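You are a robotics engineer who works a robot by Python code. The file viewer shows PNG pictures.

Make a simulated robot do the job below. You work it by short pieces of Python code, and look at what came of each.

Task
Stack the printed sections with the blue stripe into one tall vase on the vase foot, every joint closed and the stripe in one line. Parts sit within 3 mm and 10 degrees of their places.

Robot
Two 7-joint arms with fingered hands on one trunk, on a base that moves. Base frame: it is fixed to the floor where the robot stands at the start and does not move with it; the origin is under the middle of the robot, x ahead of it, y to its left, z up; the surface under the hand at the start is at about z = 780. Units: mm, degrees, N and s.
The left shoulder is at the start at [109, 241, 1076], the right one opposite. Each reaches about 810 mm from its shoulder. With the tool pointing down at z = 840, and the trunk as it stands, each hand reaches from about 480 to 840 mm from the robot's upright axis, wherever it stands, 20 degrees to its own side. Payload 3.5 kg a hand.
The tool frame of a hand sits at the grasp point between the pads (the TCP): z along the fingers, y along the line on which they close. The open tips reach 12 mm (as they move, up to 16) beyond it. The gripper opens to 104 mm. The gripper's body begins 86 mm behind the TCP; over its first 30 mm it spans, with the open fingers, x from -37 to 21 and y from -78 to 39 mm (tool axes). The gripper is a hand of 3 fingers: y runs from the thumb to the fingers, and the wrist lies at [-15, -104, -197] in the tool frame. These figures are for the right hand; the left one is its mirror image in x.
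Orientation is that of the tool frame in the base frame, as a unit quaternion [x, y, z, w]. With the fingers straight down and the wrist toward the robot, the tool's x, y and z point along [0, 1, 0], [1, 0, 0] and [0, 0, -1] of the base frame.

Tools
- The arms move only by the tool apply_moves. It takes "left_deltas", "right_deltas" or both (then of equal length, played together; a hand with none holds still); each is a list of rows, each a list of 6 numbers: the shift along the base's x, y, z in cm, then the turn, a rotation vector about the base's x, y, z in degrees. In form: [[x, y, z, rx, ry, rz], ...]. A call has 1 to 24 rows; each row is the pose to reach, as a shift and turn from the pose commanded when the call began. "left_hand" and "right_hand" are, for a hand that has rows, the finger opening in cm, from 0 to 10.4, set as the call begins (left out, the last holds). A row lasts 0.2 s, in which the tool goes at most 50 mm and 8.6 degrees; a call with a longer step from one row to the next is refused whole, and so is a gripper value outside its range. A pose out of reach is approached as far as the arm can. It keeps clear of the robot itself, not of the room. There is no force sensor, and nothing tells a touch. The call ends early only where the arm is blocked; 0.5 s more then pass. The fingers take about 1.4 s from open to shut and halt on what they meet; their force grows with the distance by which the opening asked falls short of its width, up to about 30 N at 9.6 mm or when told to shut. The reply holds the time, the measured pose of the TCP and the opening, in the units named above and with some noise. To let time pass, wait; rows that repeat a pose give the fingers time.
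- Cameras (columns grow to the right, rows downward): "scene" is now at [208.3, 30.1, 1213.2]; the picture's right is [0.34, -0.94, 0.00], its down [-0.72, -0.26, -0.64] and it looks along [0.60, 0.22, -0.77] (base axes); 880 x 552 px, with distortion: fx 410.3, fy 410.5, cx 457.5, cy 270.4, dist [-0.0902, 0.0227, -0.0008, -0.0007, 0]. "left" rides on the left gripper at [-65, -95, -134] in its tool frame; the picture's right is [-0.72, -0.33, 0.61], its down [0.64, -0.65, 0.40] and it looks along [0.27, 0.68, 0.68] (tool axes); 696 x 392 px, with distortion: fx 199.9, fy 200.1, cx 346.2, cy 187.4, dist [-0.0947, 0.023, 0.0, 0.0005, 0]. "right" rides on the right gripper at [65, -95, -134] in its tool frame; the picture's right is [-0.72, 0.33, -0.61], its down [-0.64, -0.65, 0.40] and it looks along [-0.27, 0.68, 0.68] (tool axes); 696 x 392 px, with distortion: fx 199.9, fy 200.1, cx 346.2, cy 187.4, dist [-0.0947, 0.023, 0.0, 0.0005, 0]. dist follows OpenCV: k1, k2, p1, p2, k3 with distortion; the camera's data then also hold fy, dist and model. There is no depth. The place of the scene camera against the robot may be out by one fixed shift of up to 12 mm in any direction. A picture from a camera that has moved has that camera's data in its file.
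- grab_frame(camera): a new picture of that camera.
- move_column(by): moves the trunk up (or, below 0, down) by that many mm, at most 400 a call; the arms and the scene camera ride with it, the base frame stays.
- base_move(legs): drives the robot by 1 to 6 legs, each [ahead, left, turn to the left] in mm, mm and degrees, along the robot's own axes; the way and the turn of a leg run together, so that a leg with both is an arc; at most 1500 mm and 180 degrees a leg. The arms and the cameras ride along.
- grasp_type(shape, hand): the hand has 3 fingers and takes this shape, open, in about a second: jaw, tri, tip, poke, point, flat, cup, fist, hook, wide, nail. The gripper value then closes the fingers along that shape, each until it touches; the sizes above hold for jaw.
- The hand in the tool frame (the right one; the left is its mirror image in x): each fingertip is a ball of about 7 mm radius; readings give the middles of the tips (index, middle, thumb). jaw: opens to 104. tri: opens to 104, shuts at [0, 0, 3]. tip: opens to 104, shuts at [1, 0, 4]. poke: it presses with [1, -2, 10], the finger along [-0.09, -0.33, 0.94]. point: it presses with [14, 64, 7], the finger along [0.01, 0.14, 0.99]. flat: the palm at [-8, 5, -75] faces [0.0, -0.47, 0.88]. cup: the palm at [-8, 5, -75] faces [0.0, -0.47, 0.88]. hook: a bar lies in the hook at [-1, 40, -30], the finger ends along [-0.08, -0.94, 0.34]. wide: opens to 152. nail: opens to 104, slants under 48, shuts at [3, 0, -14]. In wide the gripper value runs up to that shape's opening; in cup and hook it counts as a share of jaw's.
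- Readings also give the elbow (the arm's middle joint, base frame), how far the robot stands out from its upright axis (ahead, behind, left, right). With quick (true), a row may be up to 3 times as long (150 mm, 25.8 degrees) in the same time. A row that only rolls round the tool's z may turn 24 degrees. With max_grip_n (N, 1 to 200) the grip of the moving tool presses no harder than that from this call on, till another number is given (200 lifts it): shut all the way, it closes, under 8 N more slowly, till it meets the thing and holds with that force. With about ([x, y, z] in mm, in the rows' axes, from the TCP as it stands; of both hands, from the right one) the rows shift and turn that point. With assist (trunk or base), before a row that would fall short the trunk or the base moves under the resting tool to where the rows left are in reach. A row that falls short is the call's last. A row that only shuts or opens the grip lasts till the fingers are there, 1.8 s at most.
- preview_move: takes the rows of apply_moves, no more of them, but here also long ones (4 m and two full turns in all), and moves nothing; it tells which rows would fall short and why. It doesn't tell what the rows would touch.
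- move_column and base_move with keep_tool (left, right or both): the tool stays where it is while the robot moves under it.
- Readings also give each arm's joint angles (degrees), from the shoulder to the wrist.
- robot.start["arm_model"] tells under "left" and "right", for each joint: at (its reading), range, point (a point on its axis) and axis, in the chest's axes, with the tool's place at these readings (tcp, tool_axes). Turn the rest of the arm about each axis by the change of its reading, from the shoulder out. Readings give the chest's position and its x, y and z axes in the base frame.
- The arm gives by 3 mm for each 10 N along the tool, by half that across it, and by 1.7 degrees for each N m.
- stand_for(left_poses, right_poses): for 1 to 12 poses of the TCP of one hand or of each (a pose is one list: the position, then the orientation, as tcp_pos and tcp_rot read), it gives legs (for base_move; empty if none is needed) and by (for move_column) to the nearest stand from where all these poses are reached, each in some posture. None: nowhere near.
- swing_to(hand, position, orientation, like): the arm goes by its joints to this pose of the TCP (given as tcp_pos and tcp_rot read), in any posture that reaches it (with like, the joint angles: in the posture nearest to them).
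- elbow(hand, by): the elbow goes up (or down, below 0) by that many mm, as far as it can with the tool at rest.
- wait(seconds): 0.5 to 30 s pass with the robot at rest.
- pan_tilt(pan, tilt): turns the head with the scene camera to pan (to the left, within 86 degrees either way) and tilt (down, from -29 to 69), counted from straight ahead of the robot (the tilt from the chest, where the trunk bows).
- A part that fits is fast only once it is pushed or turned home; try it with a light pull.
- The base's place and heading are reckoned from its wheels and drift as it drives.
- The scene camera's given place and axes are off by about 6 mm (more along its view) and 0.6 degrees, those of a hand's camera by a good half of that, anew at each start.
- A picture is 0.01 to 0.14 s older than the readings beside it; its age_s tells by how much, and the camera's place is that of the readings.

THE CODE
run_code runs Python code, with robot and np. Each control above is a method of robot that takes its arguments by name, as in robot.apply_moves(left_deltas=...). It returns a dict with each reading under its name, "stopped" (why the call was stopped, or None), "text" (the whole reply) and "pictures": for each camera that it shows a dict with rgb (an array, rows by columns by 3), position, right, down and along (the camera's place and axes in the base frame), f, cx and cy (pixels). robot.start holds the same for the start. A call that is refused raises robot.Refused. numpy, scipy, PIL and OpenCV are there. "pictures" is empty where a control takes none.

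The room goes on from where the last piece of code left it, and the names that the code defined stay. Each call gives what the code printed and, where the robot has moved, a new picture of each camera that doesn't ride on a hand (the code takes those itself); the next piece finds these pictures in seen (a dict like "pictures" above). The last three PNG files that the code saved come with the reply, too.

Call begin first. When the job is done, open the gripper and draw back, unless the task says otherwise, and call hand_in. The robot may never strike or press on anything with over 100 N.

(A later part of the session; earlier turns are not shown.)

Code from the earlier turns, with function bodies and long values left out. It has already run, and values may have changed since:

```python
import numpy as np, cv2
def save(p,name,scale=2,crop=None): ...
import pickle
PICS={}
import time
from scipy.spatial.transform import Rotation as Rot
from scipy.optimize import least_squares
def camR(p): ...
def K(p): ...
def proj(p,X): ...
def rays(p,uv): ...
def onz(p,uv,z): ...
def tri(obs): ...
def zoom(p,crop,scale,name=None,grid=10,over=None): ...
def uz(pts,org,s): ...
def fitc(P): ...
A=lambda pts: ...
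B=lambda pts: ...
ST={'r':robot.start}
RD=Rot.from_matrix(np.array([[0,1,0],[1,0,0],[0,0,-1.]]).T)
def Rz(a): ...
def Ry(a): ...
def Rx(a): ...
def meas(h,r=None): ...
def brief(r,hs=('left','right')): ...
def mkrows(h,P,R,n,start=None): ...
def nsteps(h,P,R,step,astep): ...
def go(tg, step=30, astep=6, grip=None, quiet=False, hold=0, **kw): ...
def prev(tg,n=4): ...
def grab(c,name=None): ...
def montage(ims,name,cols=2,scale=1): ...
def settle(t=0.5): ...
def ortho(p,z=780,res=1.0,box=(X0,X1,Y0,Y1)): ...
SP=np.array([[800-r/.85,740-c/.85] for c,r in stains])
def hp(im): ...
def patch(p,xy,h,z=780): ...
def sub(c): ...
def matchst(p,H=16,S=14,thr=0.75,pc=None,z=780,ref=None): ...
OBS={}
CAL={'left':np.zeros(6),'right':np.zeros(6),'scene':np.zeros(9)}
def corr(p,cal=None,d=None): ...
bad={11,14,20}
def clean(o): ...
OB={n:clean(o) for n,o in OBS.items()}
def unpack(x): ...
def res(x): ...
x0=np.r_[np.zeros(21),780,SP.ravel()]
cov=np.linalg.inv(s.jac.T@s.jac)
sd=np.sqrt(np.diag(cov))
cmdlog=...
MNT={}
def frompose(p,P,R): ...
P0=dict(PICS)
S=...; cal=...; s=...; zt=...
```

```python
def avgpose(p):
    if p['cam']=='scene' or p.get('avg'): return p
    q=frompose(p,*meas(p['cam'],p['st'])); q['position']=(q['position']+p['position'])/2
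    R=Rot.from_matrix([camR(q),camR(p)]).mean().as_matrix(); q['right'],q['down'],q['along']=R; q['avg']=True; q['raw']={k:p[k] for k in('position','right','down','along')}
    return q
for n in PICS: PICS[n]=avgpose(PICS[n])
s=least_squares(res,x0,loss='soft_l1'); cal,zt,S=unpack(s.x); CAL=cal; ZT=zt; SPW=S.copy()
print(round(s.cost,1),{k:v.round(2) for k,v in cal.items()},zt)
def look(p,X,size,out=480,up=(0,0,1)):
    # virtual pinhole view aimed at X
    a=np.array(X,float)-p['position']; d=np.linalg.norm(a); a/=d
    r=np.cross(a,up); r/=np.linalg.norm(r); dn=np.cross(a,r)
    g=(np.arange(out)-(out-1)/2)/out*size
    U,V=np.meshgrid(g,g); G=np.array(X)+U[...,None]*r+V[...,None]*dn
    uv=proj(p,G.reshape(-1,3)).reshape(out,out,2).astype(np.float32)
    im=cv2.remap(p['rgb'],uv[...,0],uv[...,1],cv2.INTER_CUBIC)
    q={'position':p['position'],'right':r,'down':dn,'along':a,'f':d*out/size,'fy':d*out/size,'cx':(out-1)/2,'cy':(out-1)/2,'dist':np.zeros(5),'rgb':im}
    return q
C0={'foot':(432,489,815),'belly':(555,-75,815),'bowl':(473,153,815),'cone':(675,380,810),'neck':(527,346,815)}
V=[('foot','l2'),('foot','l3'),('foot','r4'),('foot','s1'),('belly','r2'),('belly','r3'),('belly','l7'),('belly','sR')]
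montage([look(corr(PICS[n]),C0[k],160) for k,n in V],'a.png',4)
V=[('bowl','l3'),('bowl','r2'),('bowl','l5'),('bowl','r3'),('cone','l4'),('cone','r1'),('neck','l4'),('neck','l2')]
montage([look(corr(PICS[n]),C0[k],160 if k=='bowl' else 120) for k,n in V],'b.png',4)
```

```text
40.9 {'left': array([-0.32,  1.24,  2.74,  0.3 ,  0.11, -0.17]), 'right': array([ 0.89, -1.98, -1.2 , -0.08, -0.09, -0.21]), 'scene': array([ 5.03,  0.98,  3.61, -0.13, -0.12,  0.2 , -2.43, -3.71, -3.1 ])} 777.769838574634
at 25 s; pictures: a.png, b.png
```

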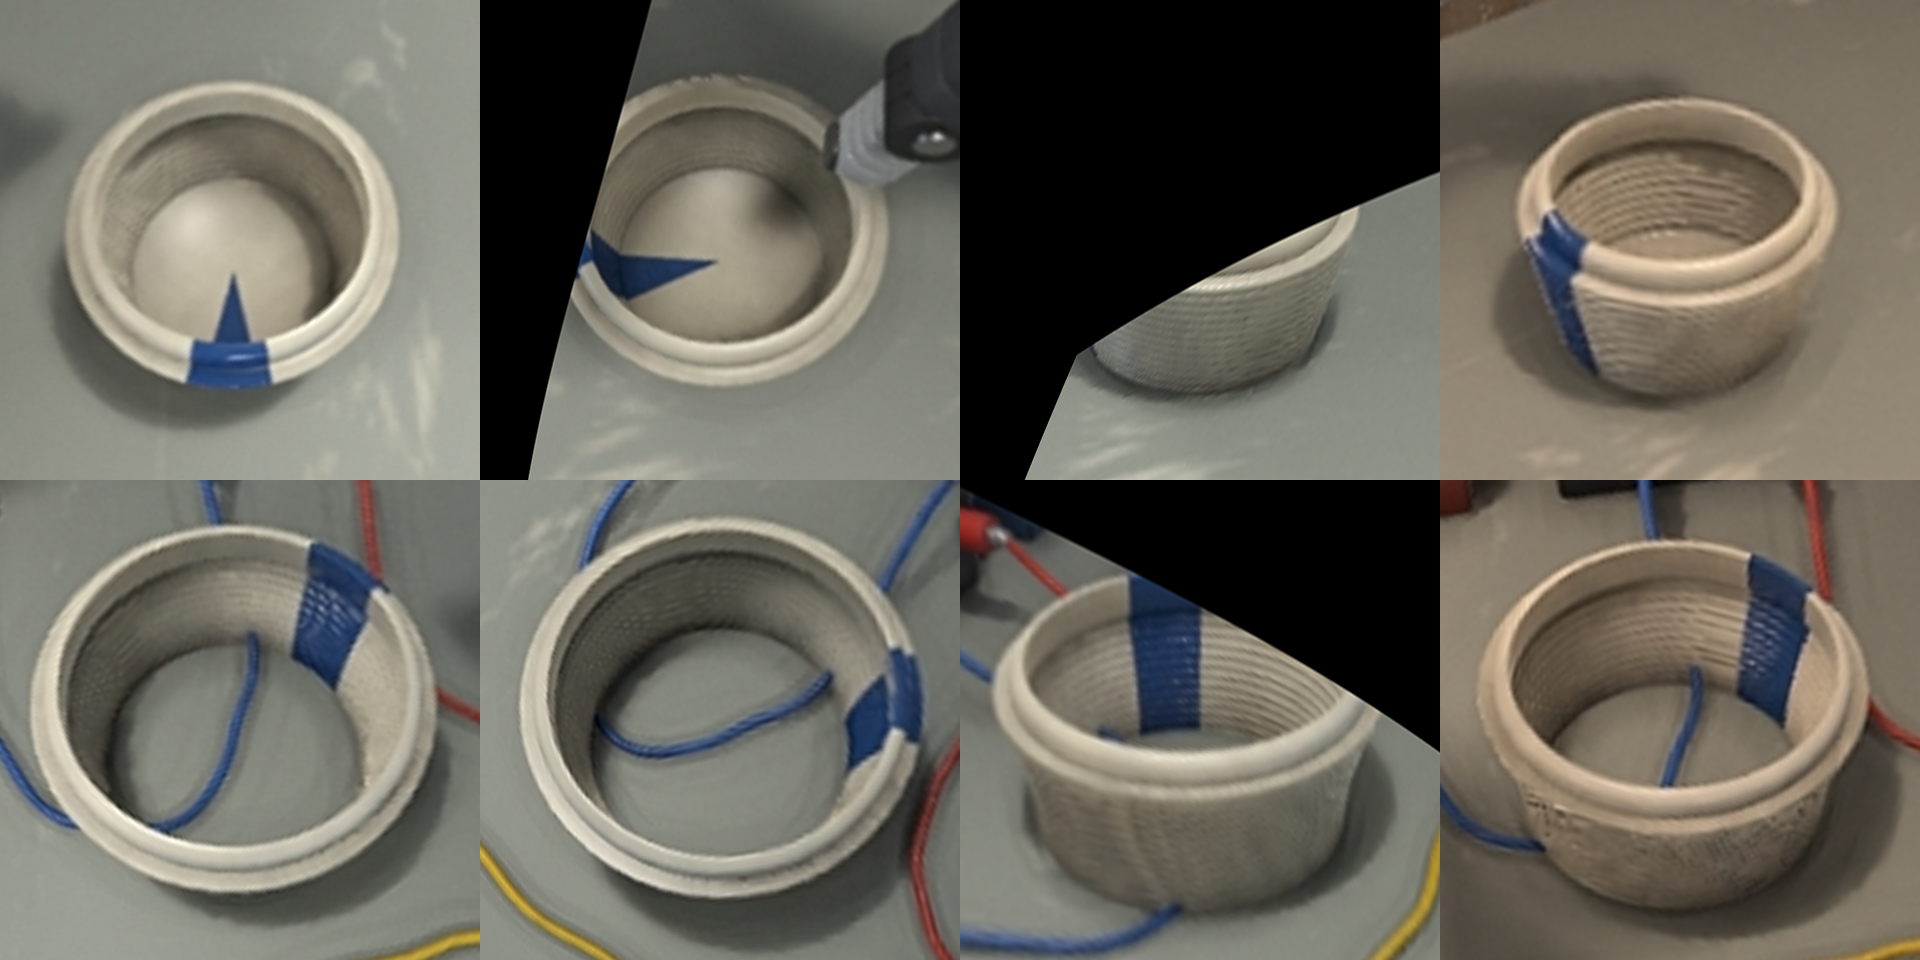

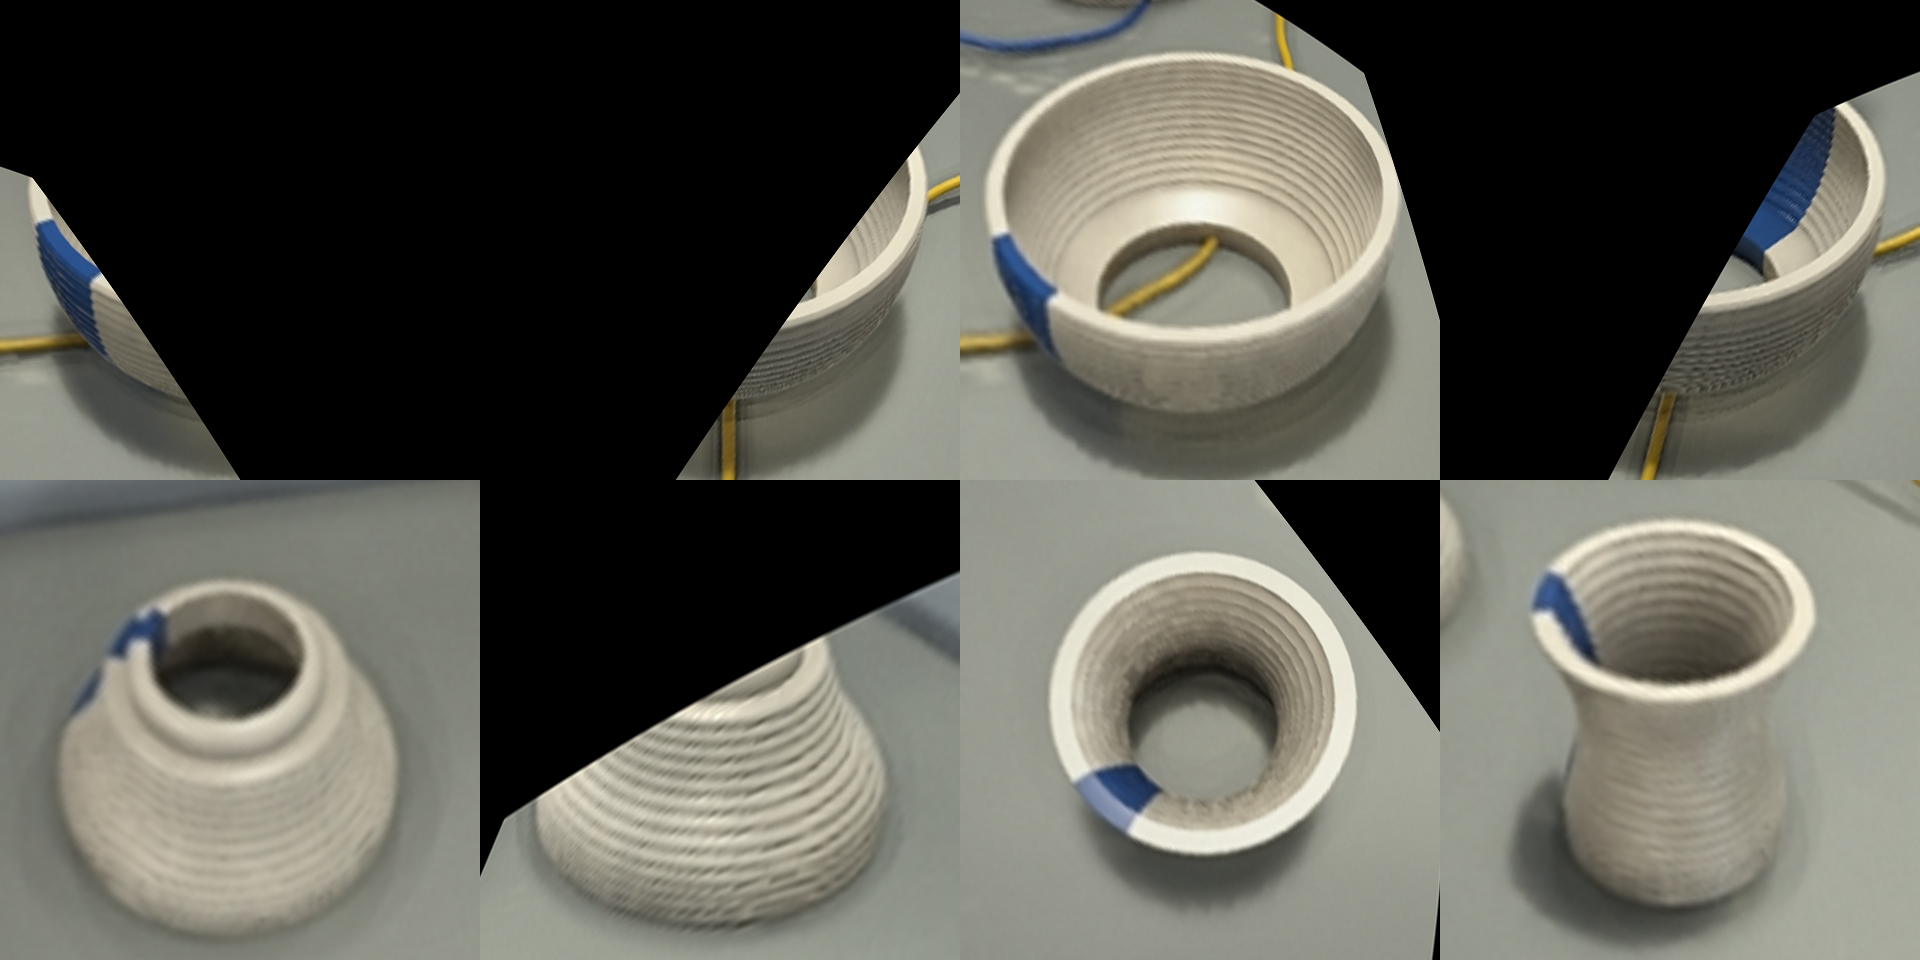

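```python
from scipy.ndimage import map_coordinates
# shape params, part frame: z=0 at socket end, z up toward spigot
SH={'foot':dict(r=[40,47,53],H=52,hs=10,rs=47,ri=42),
    'belly':dict(r=[53,59,64],H=55,hs=10,rs=58,ri=53),
    'bowl':dict(r=[64,63,58,45],H=55,hs=10,rs=39,ri=34),
    'cone':dict(r=[45,43,33,29],H=52,hs=10,rs=23,ri=18),
    'neck':dict(r=[29,27,23,25,32],H=75,hs=0,rs=0,ri=27)}
from scipy.interpolate import CubicSpline
def profile(s,n=12):
    zz=np.linspace(0,s['H'],n); rr=CubicSpline(np.linspace(0,s['H'],len(s['r'])),s['r'],bc_type='natural')(zz)
    pr=list(zip(rr,zz))
    if s['hs']>0: pr+=[(s['rs'],s['H']+s['hs']-3),(s['rs']-.7,s['H']+s['hs']-1),(s['rs']-2.2,s['H']+s['hs'])]
    return np.array(pr)
def circles(k,s):
    c={}
    if s['hs']>0:
        c['in_top']=(s['ri'],s['H']+s['hs']-.5)
        c['in_bot']=(s['ri'],s['H']+s.get('dz',0))
    else: c['in_top']=(s['ri'],s['H'])
    c['sock']=(s['r'][0]-s.get('w',5),0)
    return c
def pts3(pose,r,z,th):
    O,R=pose; return O+R.apply(np.stack([r*np.cos(th),r*np.sin(th),z+0*th],-1).reshape(-1,3))
def blocked(pose,s,X,cam):
    # is X hidden by the part's own wall (outer profile as thin shell + spigot)?
    O,R=pose; a=R.inv().apply(X-O); b=R.inv().apply(cam-O); d=b-a; d/=np.linalg.norm(d,axis=1,keepdims=True)
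    t=np.arange(2.5,170,1.0); P=a[:,None]+d[:,None]*t[None,:,None]; rho=np.hypot(P[...,0],P[...,1]); z=P[...,2]
    pr=profile(s)[:12]; ro=np.interp(z,pr[:,1],pr[:,0])
    m=(z>0.8)&(z<s['H']-.5)&(rho<ro-.5)&(rho>ro-4.5)
    if s['hs']>0: m|=(z>s['H']-1)&(z<s['H']+s['hs']-1)&(rho<s['rs']-.7)&(rho>s['ri']+.7)
    if s['hs']>0: m|=(z>s['H']-3)&(z<s['H']-.5)&(rho<ro-.5)&(rho>s['ri']+.7)
    return m.any(1)
def feats(k,s,pose,p,use):
    # returns list of (type,index,theta) and image normals
    out=[]; th=np.radians(np.arange(0,360,4.)); pr=profile(s)
    if 'sil' in use:
        q=look(p,pose[0]+pose[1].apply([0,0,30]),200,400)
        M=np.zeros((1600,1600),np.uint8); U=[proj(q,pts3(pose,r,z,th)) for r,z in pr]
        for i in range(len(pr)-1):
            if i==11: continue
            cv2.fillConvexPoly(M,cv2.convexHull(np.round(np.r_[U[i],U[i+1]]*4).astype(np.int32)),1)
        D=cv2.distanceTransform(M,cv2.DIST_L2,5)
        for i,u in enumerate(U):
            d=map_coordinates(D,[u[:,1]*4,u[:,0]*4],order=1)
            for j in np.where(d<2.0)[0]: out.append(('sil',i,th[j]))
    for nm,(r,z) in circles(k,s).items():
        if nm in use:
            X=pts3(pose,r,z,th); ok=~blocked(pose,s,X,p['position'])
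            v=pose[1].inv().apply(p['position']-X); side=(v[:,0]*np.cos(th)+v[:,1]*np.sin(th))/np.hypot(v[:,0],v[:,1])
            if use[nm]=='near': ok&=side>-0.1
            if use[nm]=='far': ok&=side<-0.2
            out+=[(nm,0,t) for t in th[ok]]
    return out
def fpts(k,s,pose,F,dth=0,dr=0):
    pr=profile(s); c=circles(k,s)
    rz=np.array([pr[i] if t=='sil' else c[t] for t,i,_ in F]); th=np.array([f[2] for f in F])
    return pts3(pose,rz[:,0]+dr,rz[:,1],th+dth)
def edges(k,s,pose,p,use,rng=4,mask=None,ming=2.5):
    F=feats(k,s,pose,p,use)
    if not F: return None
    X=fpts(k,s,pose,F); q=look(p,pose[0]+pose[1].apply([0,0,30]),200,600)
    u=proj(q,X); t=proj(q,fpts(k,s,pose,F,0.01))-u; n=np.c_[t[:,1],-t[:,0]]; n/=np.linalg.norm(n,axis=1,keepdims=True)+1e-9
    o=proj(q,fpts(k,s,pose,F,0,1))-u; n*=np.sign((n*o).sum(1))[:,None]
    im=cv2.GaussianBlur(q['rgb'].astype(np.float32),(0,0),1.2); g=im[...,0]*1.0+1.5*(im[...,0]-im[...,1])
    ss=np.arange(-rng*3,rng*3+.1,.5); Pp=u[:,None]+n[:,None]*ss[None,:,None]
    v=map_coordinates(g,[Pp[...,1],Pp[...,0]],order=1); blk=map_coordinates(im.sum(2),[Pp[...,1],Pp[...,0]],order=1).min(1)
    blue=map_coordinates(im[...,2]-im[...,0],[Pp[...,1],Pp[...,0]],order=1).max(1)
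    G=np.gradient(v,axis=1)*6
    sg=np.array([-1 if f[0]=='sil' else 1 for f in F]); G=G*sg[:,None]
    j=G.argmax(1); ok=(j>0)&(j<len(ss)-1)&(G.max(1)>ming)&(blk>30)&(blue<8)
    e=u+n*ss[j][:,None]
    ray=rays(q,e); uv=proj(p,p['position']+ray*300); uv2=proj(p,p['position']+rays(q,e+np.c_[n[:,1],-n[:,0]])*300)
    tt=uv2-uv; nn=np.c_[tt[:,1],-tt[:,0]]; nn/=np.linalg.norm(nn,axis=1,keepdims=True)+1e-9
    H,W=p['rgb'].shape[:2]; ok&=(uv[:,0]>3)&(uv[:,0]<W-4)&(uv[:,1]>3)&(uv[:,1]<H-4)
    if mask is not None: ok&=~mask[np.clip(uv[:,1].round().astype(int),0,H-1),np.clip(uv[:,0].round().astype(int),0,W-1)]
    if ok.sum()<3: return None
    return dict(F=[f for f,a in zip(F,ok) if a],uv=uv[ok],n=nn[ok],w=np.clip(G.max(1)[ok]/12,.3,1),q=q,e=e[ok])
def eres(k,s,pose,p,E): return ((proj(p,fpts(k,s,pose,E['F']))-E['uv'])*E['n']).sum(1)*E['w']
def draw(k,s,pose,p,use,E=None,size=170,out=480):
    q=look(p,pose[0]+pose[1].apply([0,0,30]),size,out); im=q['rgb'].copy(); F=feats(k,s,pose,p,use)
    if F:
        for u in proj(q,fpts(k,s,pose,F)): cv2.circle(im,tuple(np.round(u).astype(int)),1,(255,0,0),-1)
    if E:
        for u in proj(q,p['position']+rays(p,E['uv'])*300): im[int(np.clip(round(u[1]),0,out-1)),int(np.clip(round(u[0]),0,out-1))]=(0,255,0)
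    return im
I3=Rot.identity()
POSE={'foot':(np.array([432,489,ZT]),I3),'belly':(np.array([555,-77,ZT]),I3),'bowl':(np.array([473,153,ZT+65]),Rx(180)),'cone':(np.array([675,378,ZT]),I3),'neck':(np.array([527,345,ZT]),I3)}
USE={'foot':{'sil':1,'in_top':'near','in_bot':'far'},'belly':{'sil':1,'in_top':'near','in_bot':'far'},'bowl':{'sil':1,'sock':'all','in_bot':'all'},'cone':{'sil':1,'in_top':'near','in_bot':'far'},'neck':{'sil':1,'in_top':'all'}}
V=[('foot','l2'),('foot','s1'),('belly','r3'),('belly','sR'),('bowl','l5'),('bowl','r4'),('cone','l4'),('neck','l2')]
montage([draw(k,SH[k],POSE[k],corr(PICS[n]),USE[k],edges(k,SH[k],POSE[k],corr(PICS[n]),USE[k])) for k,n in V],'a.png',4)
```

```text
at 25 s; pictures: a.png
```

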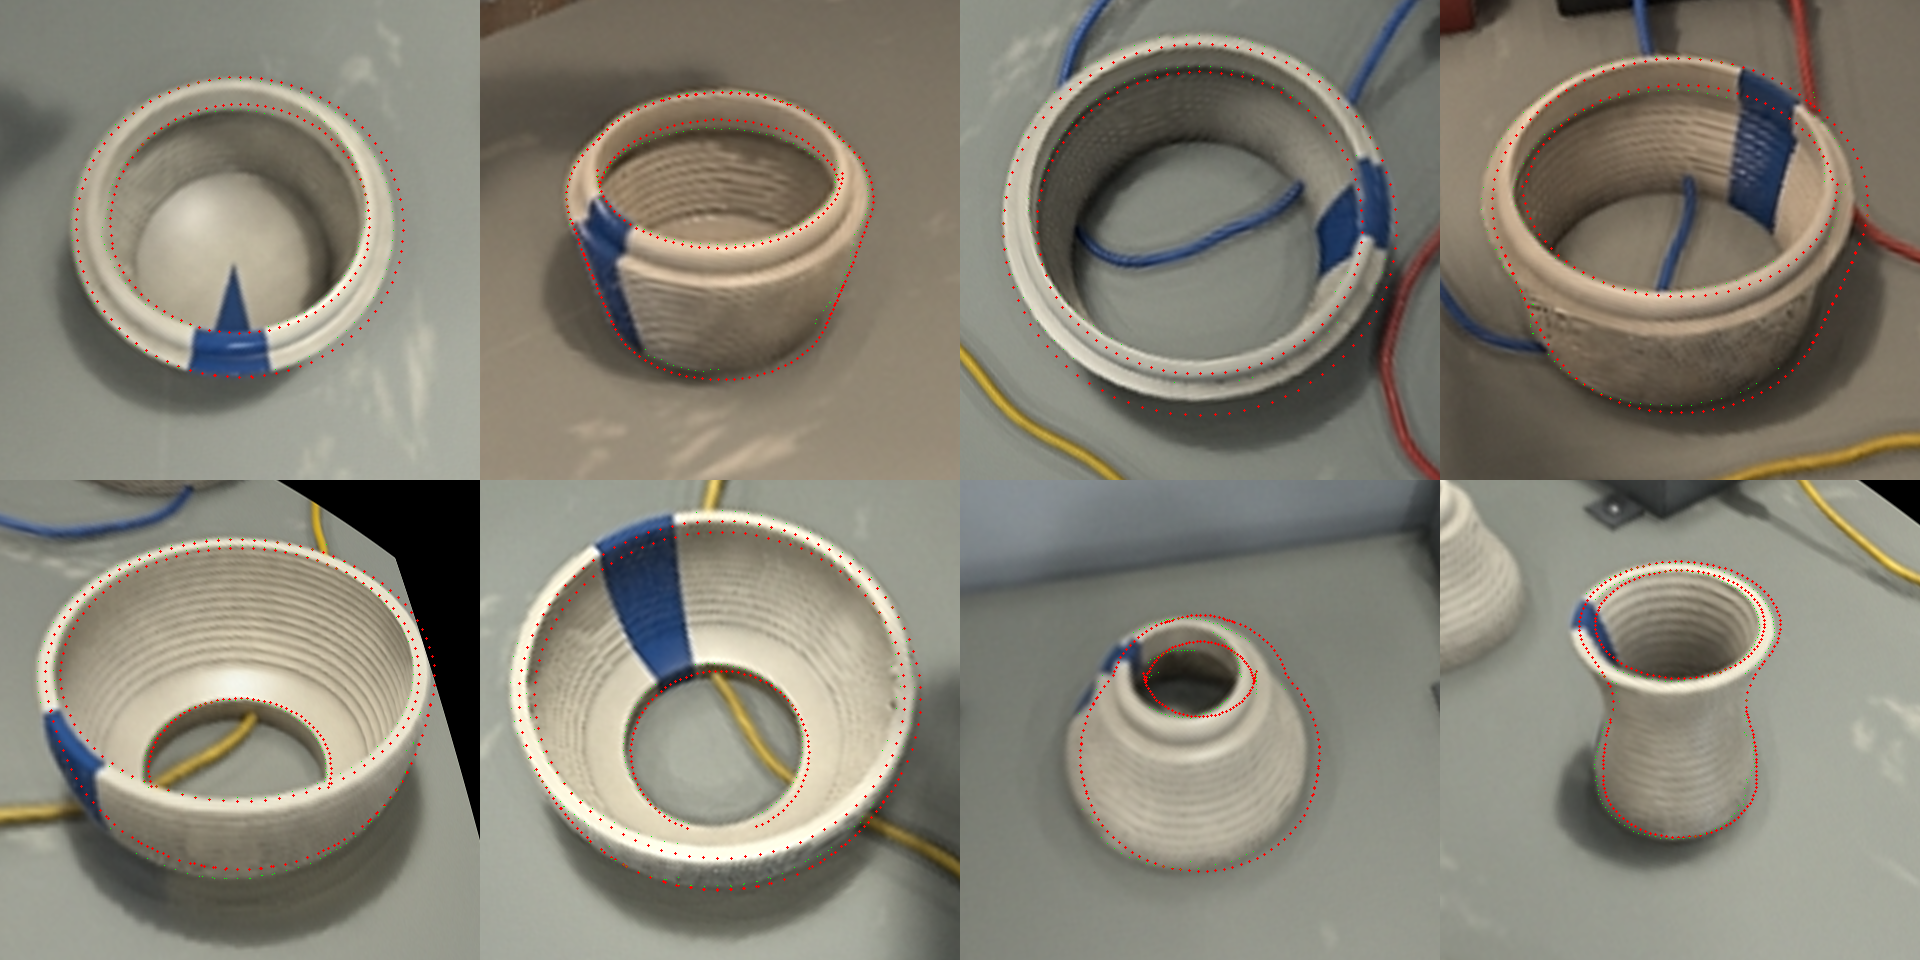

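```python
import copy
from scipy.sparse import lil_matrix
poly=np.array([(0,155),(130,175),(270,130),(300,140),(352,170),(345,205),(320,210),(390,260),(406,305),(380,322),(330,290),(255,252),(190,335),(165,392),(0,392)])
HM={'left':cv2.fillPoly(np.zeros((392,696),np.uint8),[poly],1)>0}
HM['right']=HM['left'][:,::-1].copy(); HM['scene']=None
VIEWS={'foot':['s0','s1','sL','l1','l2','l3','l6','l7','l5','r4'],'belly':['s0','sR','sL','l0','l7','r1','r2','r3'],'bowl':['s0','sR','sL','s1','l0','l1','l5','l7','r0','r1','r4','r3'],
'cone':['s0','s1','l0','l1','l2','l3','l4','l5','r0','r4','r1'],'neck':['s0','s1','l0','l1','l2','l3','l4','l5','l6','r0','r4']}
SH0=copy.deepcopy(SH)
for k in SH: SH[k].setdefault('dz',0); SH[k].setdefault('w',5); SH0[k].setdefault('dz',0); SH0[k].setdefault('w',5)
def svec(s): return np.r_[s['r'],s['H'],s['hs'],s['rs'],s['ri'],s['dz'],s['w']]
def sfrom(v,s):
    n=len(s['r']); d=dict(r=list(v[:n])); d.update(zip(('H','hs','rs','ri','dz','w'),v[n:]))
    if s['hs']==0: d['hs']=0
    return d
def mkpose(k,xy,s,zt): return (np.r_[xy,zt+s['H']+s['hs']],Rx(180)) if k=='bowl' else (np.r_[xy,zt],I3)
NAMES=list(PICS); DP={n:np.zeros(6) for n in NAMES}
def jointfit(rng):
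    global CAL,ZT,SPW
    ED={}
    for k in SH:
        for n in VIEWS[k]:
            E=edges(k,SH[k],POSE[k],corr(PICS[n],CAL,DP[n]),USE[k],rng,HM[PICS[n]['cam']])
            if E: ED[k,n]=E
    x0=np.r_[CAL['left'],CAL['right'],CAL['scene'],ZT,SPW.ravel()]; nb=len(x0)
    x0=np.r_[x0,np.concatenate([DP[n] for n in NAMES])]; off={}
    for k in SH: off[k]=len(x0); x0=np.r_[x0,POSE[k][0][:2],svec(SH[k])]
    def unp(x):
        cal,zt,S=unpack(x[:nb]); dp={n:x[nb+6*i:nb+6*i+6] for i,n in enumerate(NAMES)}
        sh={k:sfrom(x[off[k]+2:off[k]+2+len(svec(SH[k]))],SH[k]) for k in SH}
        po={k:mkpose(k,x[off[k]:off[k]+2],sh[k],zt) for k in SH}
        return cal,zt,S,dp,sh,po
    def f(x):
        cal,zt,S,dp,sh,po=unp(x); Q={n:corr(PICS[n],cal,dp[n]) for n in NAMES}; out=[]
        for n,o in OB.items():
            if o:
                ks=[a[0] for a in o]; out.append(((proj(Q[n],np.c_[S[ks],np.full(len(ks),zt)])-np.array([a[1] for a in o]))/0.25).ravel())
        for (k,n),E in ED.items(): out.append(eres(k,sh[k],po[k],Q[n],E)/0.6)
        pri=[cal['left']/[2.5,2.5,2.5,.3,.3,.3],cal['right']/[2.5,2.5,2.5,.3,.3,.3],cal['scene']/[4,4,6,.5,.5,.5,7,7,7],[(zt-780)/10],(S-SP).ravel()/100]
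        pri+=[dp[n]/[.4,.4,.4,.07,.07,.07] for n in NAMES]+[(svec(sh[k])-svec(SH0[k]))/3 for k in SH]
        r=np.concatenate(out); r=np.sign(r)*np.sqrt(np.log1p(r*r))
        return np.r_[r,np.concatenate(pri)]
    s=least_squares(f,x0,max_nfev=6)
    CAL,ZT,SPW,dp,sh,po=unp(s.x); DP.update(dp); SH.update(sh); POSE.update(po)
    return s,ED
t0=time.time()
for rng in(6,3):
    s,ED=jointfit(rng); print(s.cost,len(s.fun),time.time()-t0)
for k in SH: print(k,POSE[k][0].round(1),svec(SH[k]).round(1))
print({k:v.round(2) for k,v in CAL.items()},ZT)
montage([draw(k,SH[k],POSE[k],corr(PICS[n],CAL,DP[n]),USE[k],ED.get((k,n))) for k,n in V],'a.png',4)
```

```text
3754.5403925820324 10378 91.74881935119629
1158.85781251397 10381 176.7920913696289
foot [432.2 489.7 779.7] [38.8 46.6 52.4 49.9 10.9 46.  42.  -3.9  5. ]
belly [557.1 -74.1 779.7] [52.5 56.2 63.3 54.1 10.3 57.2 53.1 -4.   5. ]
bowl [473.6 154.5 847.6] [63.2 63.1 60.  48.4 56.  11.9 40.7 33.8  0.1  4.9]
cone [674.8 381.4 779.7] [43.4 43.  33.7 29.2 49.4 11.3 22.4 17.7 -2.2  5. ]
neck [526.7 346.5 779.7] [28.1 28.3 22.9 22.7 31.9 75.2  0.   0.  27.4  0.   5. ]
{'left': array([ 1.1 ,  0.56,  1.92,  0.22,  0.19, -0.07]), 'right': array([ 2.1 , -1.5 , -1.16, -0.03, -0.04, -0.26]), 'scene': array([ 4.49,  0.2 ,  3.03, -0.16, -0.21,  0.22, -2.64, -4.63, -3.74])} 779.7116621304592
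at 25 s; pictures: a.png
```

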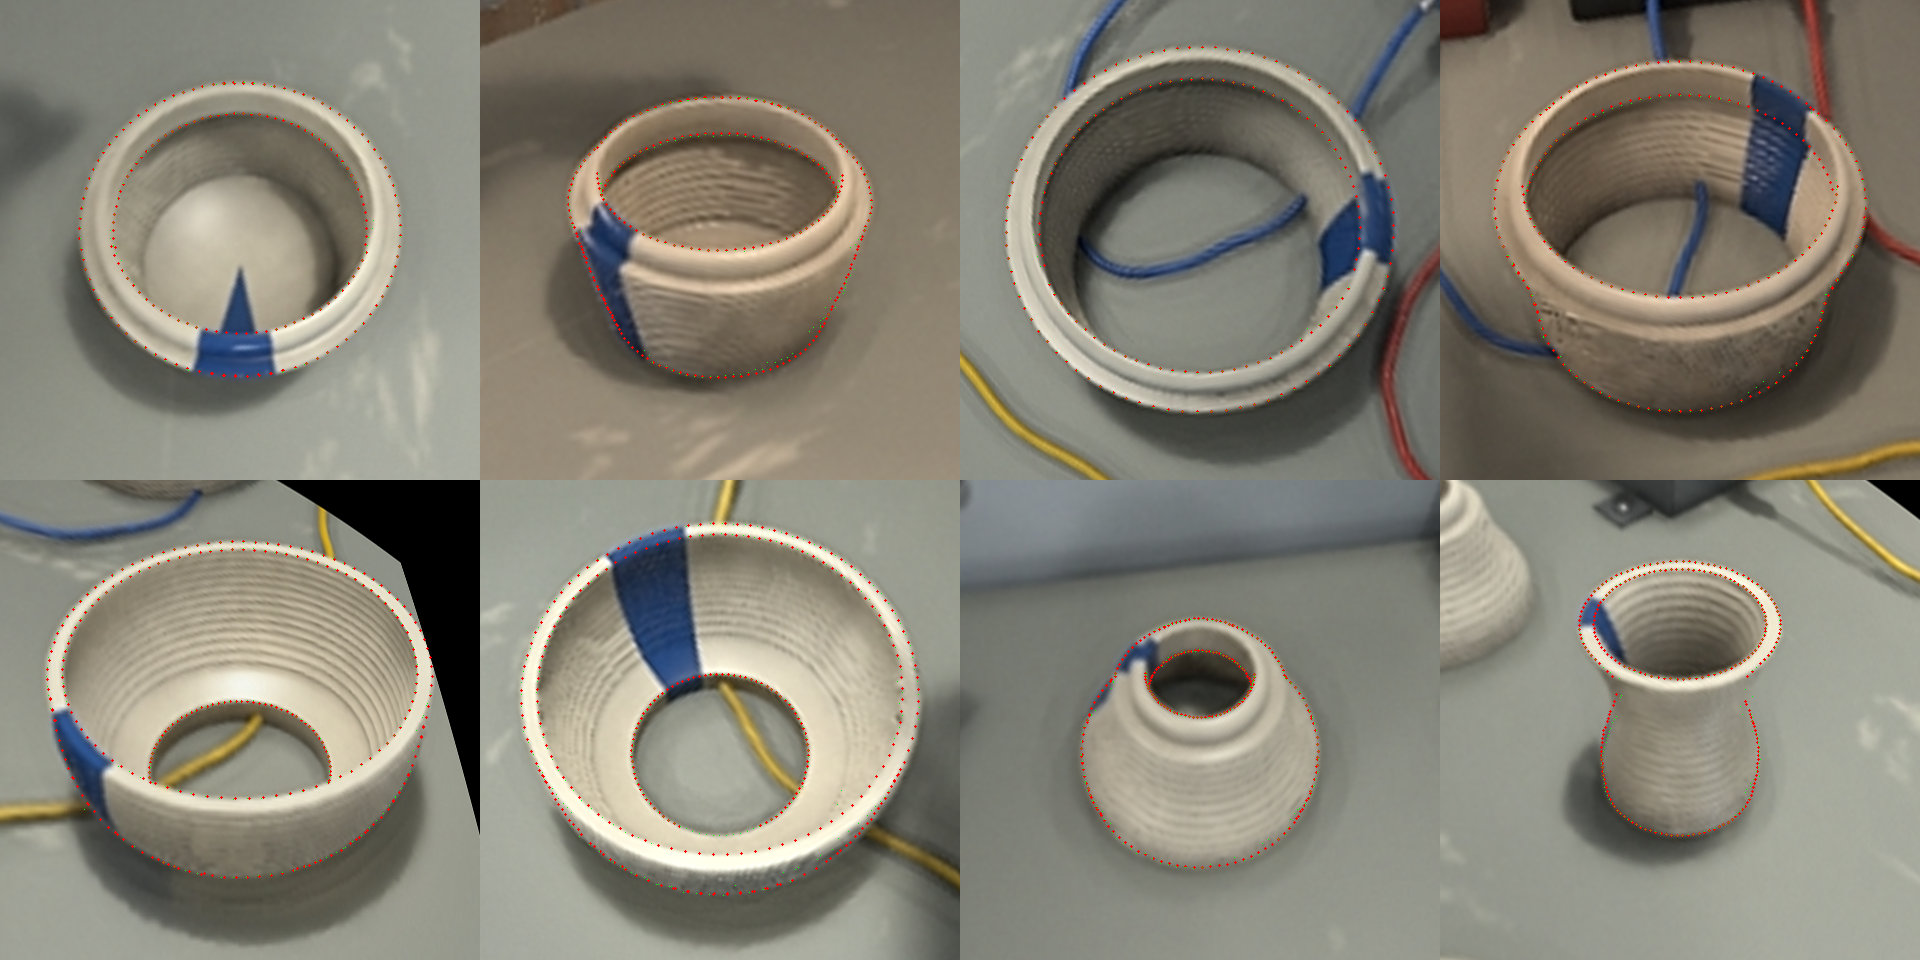

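```python
def stripe(k,s,pose,p,r,z,chk=True):
    th=np.radians(np.arange(0,360,.5)); X=pts3(pose,r,z,th); uv=proj(p,X); im=p['rgb'].astype(np.float32)
    b=(im[...,2]-im[...,0])/(im[...,2]+im[...,0]+20)
    v=map_coordinates(b,[uv[:,1],uv[:,0]],order=1)
    lum=map_coordinates(im[...,0],[uv[:,1],uv[:,0]],order=1)
    j=np.argmax(np.convolve(np.r_[v[-20:],v,v[:20]],np.ones(41),'valid'))
    if v[j]<0.1: return None
    L=np.roll(lum,360-j); lo=np.median(L[345:375]); 
    def edge(sgn):
        hi=np.median(L[360+sgn*np.arange(38,50)]); t=(lo+hi)/2
        for i in range(5,50):
            a,c=L[360+sgn*i],L[360+sgn*(i+1)]
            if a<t<=c: return sgn*(i+(t-a)/(c-a))*.5
        return np.nan
    a,c=edge(-1),edge(1); t=np.radians(j*.5+(a+c)/2)
    d=pose[1].apply([np.cos(t),np.sin(t),0])
    return round(float(np.degrees(np.arctan2(d[1],d[0]))),1),round(float(c-a),1),round(float(np.degrees(t)),1)
def toprz(k):
    s=SH[k]
    if k=='neck': return 29.6,s['H']
    return s['ri']+1.5,s['H']+s['hs']-.3
for k in SH:
    rz=(60.7,0) if k=='bowl' else toprz(k)
    print(k,[(n,stripe(k,SH[k],POSE[k],corr(PICS[n],CAL,DP[n]),*rz)) for n in VIEWS[k]])
pickle.dump((SH,POSE,CAL,ZT,MNT),open('model.pkl','wb'))
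```

```text
foot [('s0', (-171.3, 26.7, 188.7)), ('s1', (-171.8, 26.6, 188.2)), ('sL', (-171.5, 26.4, 188.5)), ('l1', (-172.2, 27.2, 187.8)), ('l2', (-172.4, 27.0, 187.6)), ('l3', None), ('l6', (-172.0, 26.8, 188.0)), ('l7', None), ('l5', None), ('r4', None)]
belly [('s0', (-47.1, 27.7, 312.9)), ('sR', (-46.9, 27.8, 313.1)), ('sL', (-46.9, 27.9, 313.1)), ('l0', (-46.3, 28.0, 313.7)), ('l7', None), ('r1', (-47.0, 27.4, 313.0)), ('r2', (-46.9, 27.8, 313.1)), ('r3', (-47.3, 27.7, 312.7))]
bowl [('s0', (47.4, 27.7, 312.6)), ('sR', (47.4, 27.7, 312.6)), ('sL', (47.3, 27.6, 312.7)), ('s1', (47.5, 27.6, 312.5)), ('l0', (47.8, 27.0, 312.2)), ('l1', (47.4, 27.2, 312.6)), ('l5', (47.5, 27.3, 312.5)), ('l7', (47.2, 27.6, 312.8)), ('r0', (47.2, 27.6, 312.8)), ('r1', (nan, nan, nan)), ('r4', (47.3, 27.5, 312.7)), ('r3', None)]
cone [('s0', None), ('s1', None), ('l0', None), ('l1', None), ('l2', (65.2, 27.5, 65.2)), ('l3', (64.8, 25.4, 64.8)), ('l4', (63.6, 26.3, 63.6)), ('l5', (64.7, 26.7, 64.7)), ('r0', (63.3, 29.1, 63.3)), ('r4', (63.1, 28.2, 63.1)), ('r1', None)]
neck [('s0', (46.8, 27.9, 46.8)), ('s1', (47.3, 27.7, 47.3)), ('l0', (47.0, 26.0, 47.0)), ('l1', (47.0, 27.0, 47.0)), ('l2', (47.6, 27.1, 47.6)), ('l3', (47.4, 27.2, 47.4)), ('l4', (46.8, 27.3, 46.8)), ('l5', (47.4, 27.3, 47.4)), ('l6', (47.5, 27.0, 47.5)), ('r0', (46.9, 27.7, 46.9)), ('r4', (47.0, 27.3, 47.0))]
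at 25 s; pictures: none, as the robot has not moved
```

```python
AZ={'foot':188.0,'belly':-47.0,'bowl':47.4,'cone':64.0,'neck':47.2}
AM=robot.start['arm_model']
def chest(r=None):
    r=r or ST['r']; return np.array(r['chest position'],float),np.array(r['chest axes'],float).T
def rodr(a,t):
    Kx=np.array([[0,-a[2],a[1]],[a[2],0,-a[0]],[-a[1],a[0],0]]); return np.eye(3)+np.sin(t)*Kx+(1-np.cos(t))*Kx@Kx
AMn={h:dict(ax=[np.array(a)/np.linalg.norm(a) for a in AM[h]['axis']],pt=np.array(AM[h]['point']),at=np.array(AM[h]['at']),rg=np.array(AM[h]['range']),tcp=np.array(AM[h]['tcp']),R=Rot.from_matrix(np.array(AM[h]['tool_axes']).T).as_matrix()) for h in AM}
def fk(h,q,ch=None):
    m=AMn[h]; C,Rc=ch or chest(); R=Rc.copy(); t=C.copy(); pts=[]; axs=[]
    for i in range(7):
        pts.append(R@m['pt'][i]+t); axs.append(R@m['ax'][i])
        Ri=rodr(m['ax'][i],np.radians(q[i]-m['at'][i])); t=t+R@(m['pt'][i]-Ri@m['pt'][i]); R=R@Ri
    return R@m['tcp']+t,R@m['R'],np.array(pts),np.array(axs)
for h in AM:
    P,R,pts,_=fk(h,ST['r'][h+'_joint angles']); print(P.round(1),meas(h)[0],np.degrees((Rot.from_matrix(R)*meas(h)[1].inv()).magnitude()),pts[3].round(),ST['r'][h+'_elbow'])
print(chest())
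def ik(h,P,R,q0,ch=None,iters=60,center=0.05):
    m=AMn[h]; q=np.array(q0,float); Rm=R.as_matrix(); lo,hi=m['rg'][:,0]+2,m['rg'][:,1]-2; mid=(lo+hi)/2; half=(hi-lo)/2
    for it in range(iters):
        p,Rr,pts,ax=fk(h,q,ch); e=np.r_[(np.array(P)-p)/300,Rot.from_matrix(Rm@Rr.T).as_rotvec()]
        J=np.r_[np.cross(ax,p-pts).T/300,ax.T]
        Ji=J.T@np.linalg.inv(J@J.T+1e-3*np.eye(6)); dq=Ji@e
        u=(q-mid)/half
        if it<iters-8: dq+=(np.eye(7)-Ji@J)@(-center*u**5*4)
        n=np.abs(dq).max(); dq*=min(1,0.3/(n+1e-9)); q=np.clip(q+np.degrees(dq),lo,hi)
    p,Rr,pts,ax=fk(h,q,ch); err=np.linalg.norm(P-p)+300*Rot.from_matrix(Rm@Rr.T).magnitude()
    return q,err,pts,min((q-m['rg'][:,0]).min(),(m['rg'][:,1]-q).min())
def sweep(h,P,yaws,q0,ch=None,base=RD):
    for seq in ([y for y in yaws if y>=0],[y for y in yaws if y<0][::-1]):
        q=q0
        for y in seq:
            q,e,pts,mg=ik(h,P,Rz(y)*base,q,ch); print(y,'err %.0f mg %.0f'%(e,mg),q.round(),'elb',pts[3].round(),'wr',pts[5].round())
qL=ST['r']['left_joint angles']
print('foot'); sweep('left',(432,490,880),range(-120,121,20),qL)
print('belly'); sweep('left',(557,-74,830),range(-120,121,20),qL)
```

```text
[ 419.6  480.  1000.3] [ 421.1  480.7 1000.1] 0.09511972048371468 [131. 529. 991.] [131.4, 529.3, 991.1]
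[467.3  78.5 930.1] [468.6  78.8 931.2] 0.19228486223466035 [ 408. -249. 1118.] [407.6, -246.5, 1115.9]
(array([  87.7,   -0.4, 1085.2]), array([[ 0.9699,  0.    ,  0.2436],
       [ 0.    ,  1.    ,  0.    ],
       [-0.2436,  0.    ,  0.9699]]))
foot
0 err 0 mg 25 [-16.  64.  48. 119.  71. -77.   9.] elb [ 68. 521. 974.] wr [ 328.  505. 1077.]
20 err 0 mg 19 [-19.  67.  46. 125.  58. -80.  37.] elb [ 70. 526. 987.] wr [ 329.  468. 1077.]
40 err 0 mg 16 [-20.  74.  42. 128.  50. -88.  64.] elb [  89.  535. 1015.] wr [ 342.  434. 1077.]
60 err 0 mg 16 [-15.  85.  31. 128.  50. -96.  91.] elb [ 122.  542. 1057.] wr [ 367.  407. 1077.]
80 err 0 mg 21 [ -5. 116.   3. 123.  69. -82. 125.] elb [ 177.  511. 1197.] wr [ 399.  390. 1077.]
100 err 0 mg 24 [-15. 123.  11. 116.  82. -86. 140.] elb [ 215.  489. 1214.] wr [ 435.  385. 1077.]
120 err 0 mg 17 [-22. 130.  13. 106.  97. -88. 152.] elb [ 245.  469. 1223.] wr [ 471.  392. 1077.]
-20 err 0 mg 34 [-14.  66.  46. 110.  85. -76. -16.] elb [ 77. 525. 980.] wr [ 339.  540. 1077.]
-40 err 0 mg 36 [-11.  72.  41. 100. 100. -79. -40.] elb [  95.  532. 1002.] wr [ 362.  569. 1077.]
-60 err 0 mg 32 [ -1.  80.  26.  90. 113. -83. -63.] elb [ 121.  539. 1033.] wr [ 393.  588. 1077.]
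-80 err 0 mg 30 [-21.  97.  27.  81. 134. -82. -91.] elb [ 156.  538. 1107.] wr [ 429.  595. 1077.]
-100 err 0 mg 24 [ -36.  106.   35.   73.  139.  -91. -111.] elb [ 197.  526. 1126.] wr [ 465.  590. 1077.]
-120 err 0 mg 16 [ -42.  113.   37.   68.  139.  -99. -129.] elb [ 231.  511. 1136.] wr [ 497.  573. 1077.]
belly
0 err 0 mg 24 [ 95.   1. -90.  87.  44. -87.  87.] elb [ 405.  217. 1033.] wr [ 453.  -59. 1027.]
20 err 0 mg 16 [103.  -7. -98.  79.  55. -92. 107.] elb [ 403.  177. 1068.] wr [ 454.  -96. 1027.]
40 err 0 mg 8 [ 104.  -15. -101.   66.   63.  -99.  120.] elb [ 391.  136. 1075.] wr [ 467. -130. 1027.]
60 err 37 mg 2 [ 102.  -21. -100.   47.   66. -106.  128.] elb [ 378.  106. 1064.] wr [ 508. -139. 1027.]
80 err 207 mg 2 [  99.  -21.  -97.   21.   66. -110.  132.] elb [ 377.  105. 1052.] wr [ 601.  -59. 1022.]
100 err 273 mg 2 [  98.  -21.  -90.    7.   63. -111.  143.] elb [ 377.  105. 1051.] wr [ 634.   -2. 1024.]
120 err 236 mg 2 [ 100.  -21.  -94.    7.   79. -113.  161.] elb [ 378.  105. 1059.] wr [ 635.   -2. 1040.]
-20 err 0 mg 30 [ 89.   7. -82.  91.  42. -79.  64.] elb [ 401.  248. 1006.] wr [ 464.  -24. 1027.]
-40 err 0 mg 34 [ 89.  11. -81.  90.  52. -67.  41.] elb [ 400.  270. 1007.] wr [ 487.    5. 1027.]
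-60 err 0 mg 35 [ 87.  12. -77.  85.  66. -61.  11.] elb [ 397.  275. 1000.] wr [ 518.   24. 1027.]
-80 err 0 mg 32 [ 87.   9. -73.  75.  82. -63. -21.] elb [398. 262. 997.] wr [ 554.   31. 1027.]
-100 err 0 mg 26 [ 88.   3. -71.  60.  94. -72. -50.] elb [ 400.  231. 1004.] wr [ 590.   26. 1027.]
-120 err 0 mg 16 [ 92.  -7. -70.  38. 102. -85. -79.] elb [ 398.  177. 1026.] wr [ 622.    9. 1027.]
at 25 s; pictures: none, as the robot has not moved
```

```python
go({'right':((480,-150,1020),RD)})
r=robot.grasp_type(shape='wide',hand='left'); ST['r']=r
go({'left':((450,330,1020),Rz(-40)*RD)})
r=robot.pan_tilt(pan=50,tilt=25); ST['r']=r
ims=[]
for w in (152,126,114,88):
    r=go({'left':(None,None)},grip={'left':w},quiet=True); r=settle(1)
    print(w,r['left_gripper_width'],r['left_fingertips'])
    p=corr(grab('scene')); P,R=meas('left')
    q=look(p,P+R.apply([0,0,-45]),240,700)
    ims.append(q)
montage(ims,'a.png',2)
```

```text
right pos [ 479.4 -150.1 1019.7] err [-0.6 -0.1 -0.3] roterr [ 0.2  0.  -0.2] w 103.5 q [119.9, 44.9, -77.3, 127.4, 76.5, -96.8, 80.2] elb [331.8, -432.5, 1149.7]
left pos [ 449.   329.9 1017.4] err [-1.  -0.1 -2.6] roterr [0.3 0.1 0.2] w 152.1 q [14.5, 103.9, 18.4, 118.4, 116.2, -62.8, -8.4] elb [133.5, 531.9, 1163.1]
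152 152.1 [[-5.8, 81.4, -14.8], [11.1, 82.7, -13.2], [0.2, -83.1, -14.7]]
126 126.7 [[-5.8, 68.7, -4.1], [10.9, 69.3, -3.8], [0.0, -70.5, -4.1]]
114 115.6 [[-6.3, 63.3, -0.5], [11.5, 65.1, 1.6], [0.4, -64.1, -0.3]]
88 88.2 [[-5.5, 51.2, 4.1], [11.0, 50.9, 3.8], [-0.5, -51.8, 2.5]]
at 39 s; pictures: scene, a.png
```

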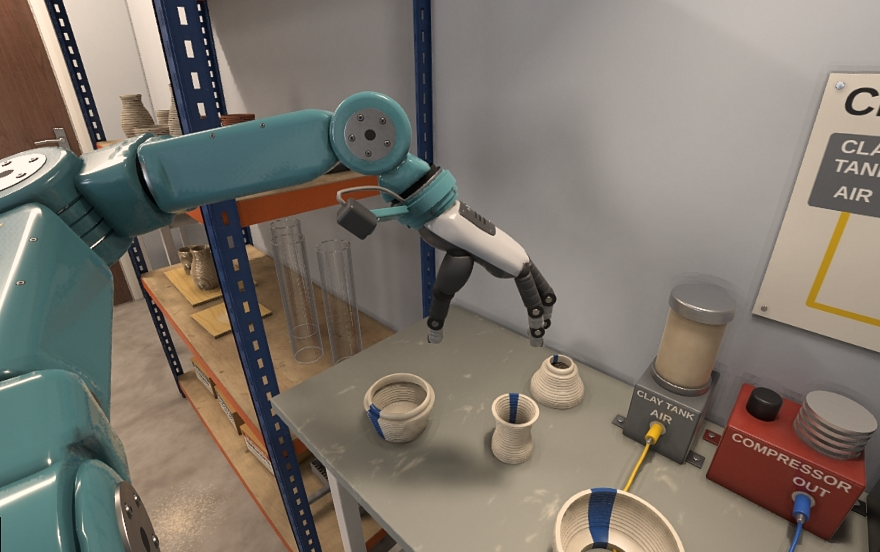

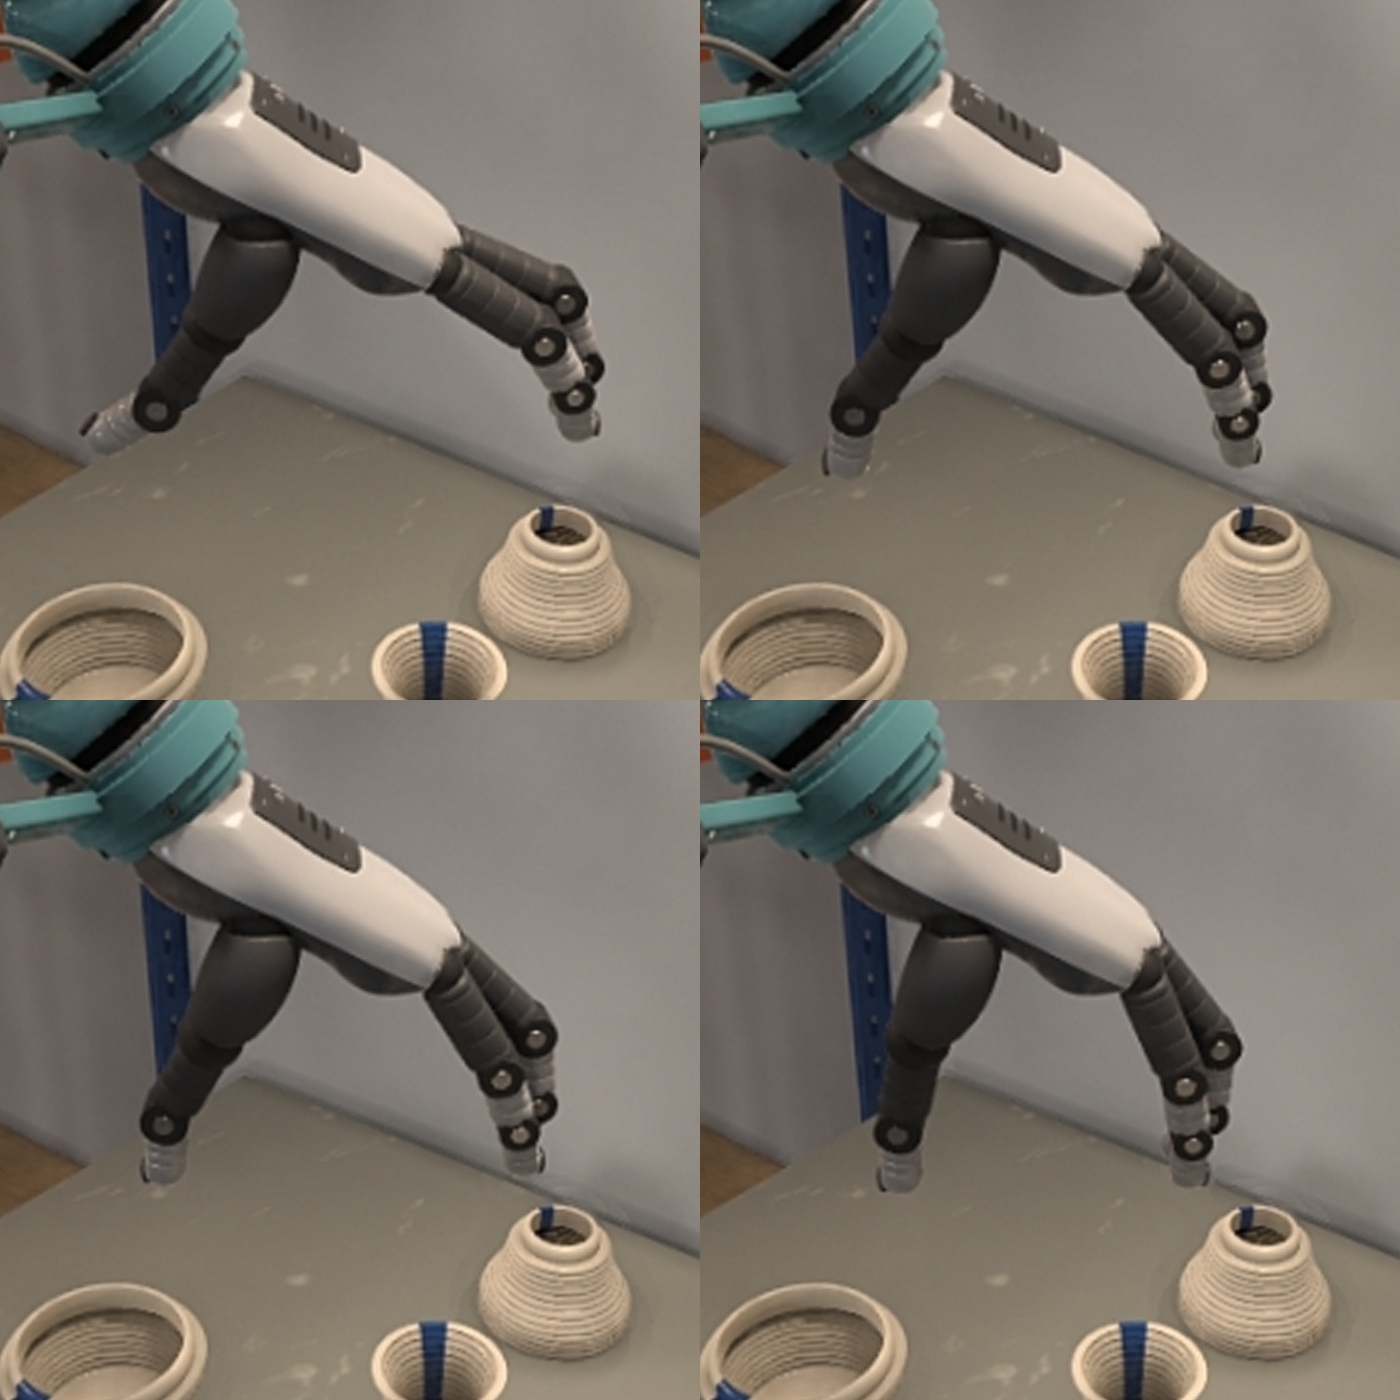

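```python
r=robot.pan_tilt(pan=-5,tilt=45); ST['r']=r
go({'right':((470,-330,1040),RD)})
Rg=Rz(25)*RD
cb=POSE['belly'][0]
Pg=np.r_[cb[:2],826]-Rg.apply([1.3,-0.7,0])
prev({'left':((480,150,980),Rz(0)*RD)})
go({'left':((480,150,980),Rz(0)*RD)},grip={'left':150})
prev({'left':(Pg+[0,0,90],Rg)})
```

```text
right pos [ 469.3 -332.1 1040.2] err [-0.7 -2.1  0.2] roterr [ 0.2 -0.1 -0.2] w 103.5 q [118.9, 77.8, -71.5, 124.9, 84.3, -89.8, 46.6] elb [191.1, -527.9, 1112.2]
every row is in reach
left fingertips at the last pose, as now bent (base frame): [[531.0, 144.0, 976.0], [531.0, 161.0, 976.0], [428.0, 150.0, 977.0]]
left pos [481.6 149.7 981.2] err [ 1.6 -0.3  1.2] roterr [ 0.  0. -0.] w 149.7 q [-15.7, 147.0, 44.8, 130.5, 84.6, -53.4, 91.5] elb [257.1, 388.1, 1299.2]
left hand would fall short: row 1, 2, 3, 4 (row 1: joint 2 at its end (1 is at the shoulder); short by 5.0 mm and 0.0 degrees; another posture of the arm reaches the last pose; with assist the robot looks for a place from which the rows are in reach)
left fingertips at the last pose, as now bent (base frame): [[636.0, -46.0, 930.0], [628.0, -30.0, 928.0], [483.0, -110.0, 930.0]]
at 45 s; pictures: scene
```

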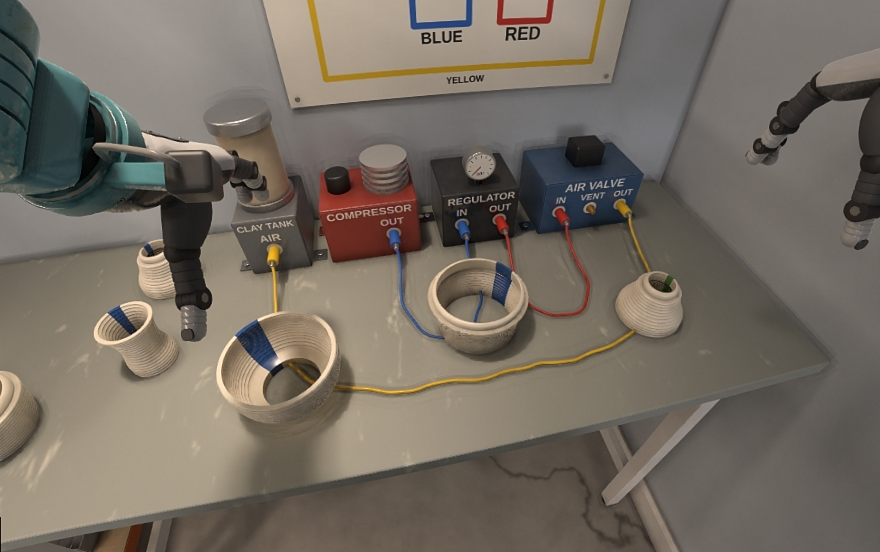

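```python
r=robot.elbow(hand='left',by=-250); ST['r']=r; brief(r,('left',))
prev({'left':(Pg+[0,0,90],Rg)},6)
```

```text
left pos [480.2 149.9 980.1] err [ 0.2 -0.1  0.1] roterr [ 0.  0. -0.] w 149.7 q [-64.6, 134.0, 99.2, 130.6, 70.4, -94.1, 82.5] elb [330.3, 436.9, 1132.5]
left hand would fall short: row 2, 3, 4, 5, 6 (row 2: joint 2 at its end (1 is at the shoulder); short by 26.0 mm and 3.0 degrees; another posture of the arm reaches the last pose; with assist the robot looks for a place from which the rows are in reach)
left fingertips at the last pose, as now bent (base frame): [[636.0, -46.0, 930.0], [628.0, -30.0, 928.0], [483.0, -110.0, 930.0]]
at 47 s; pictures: scene
```

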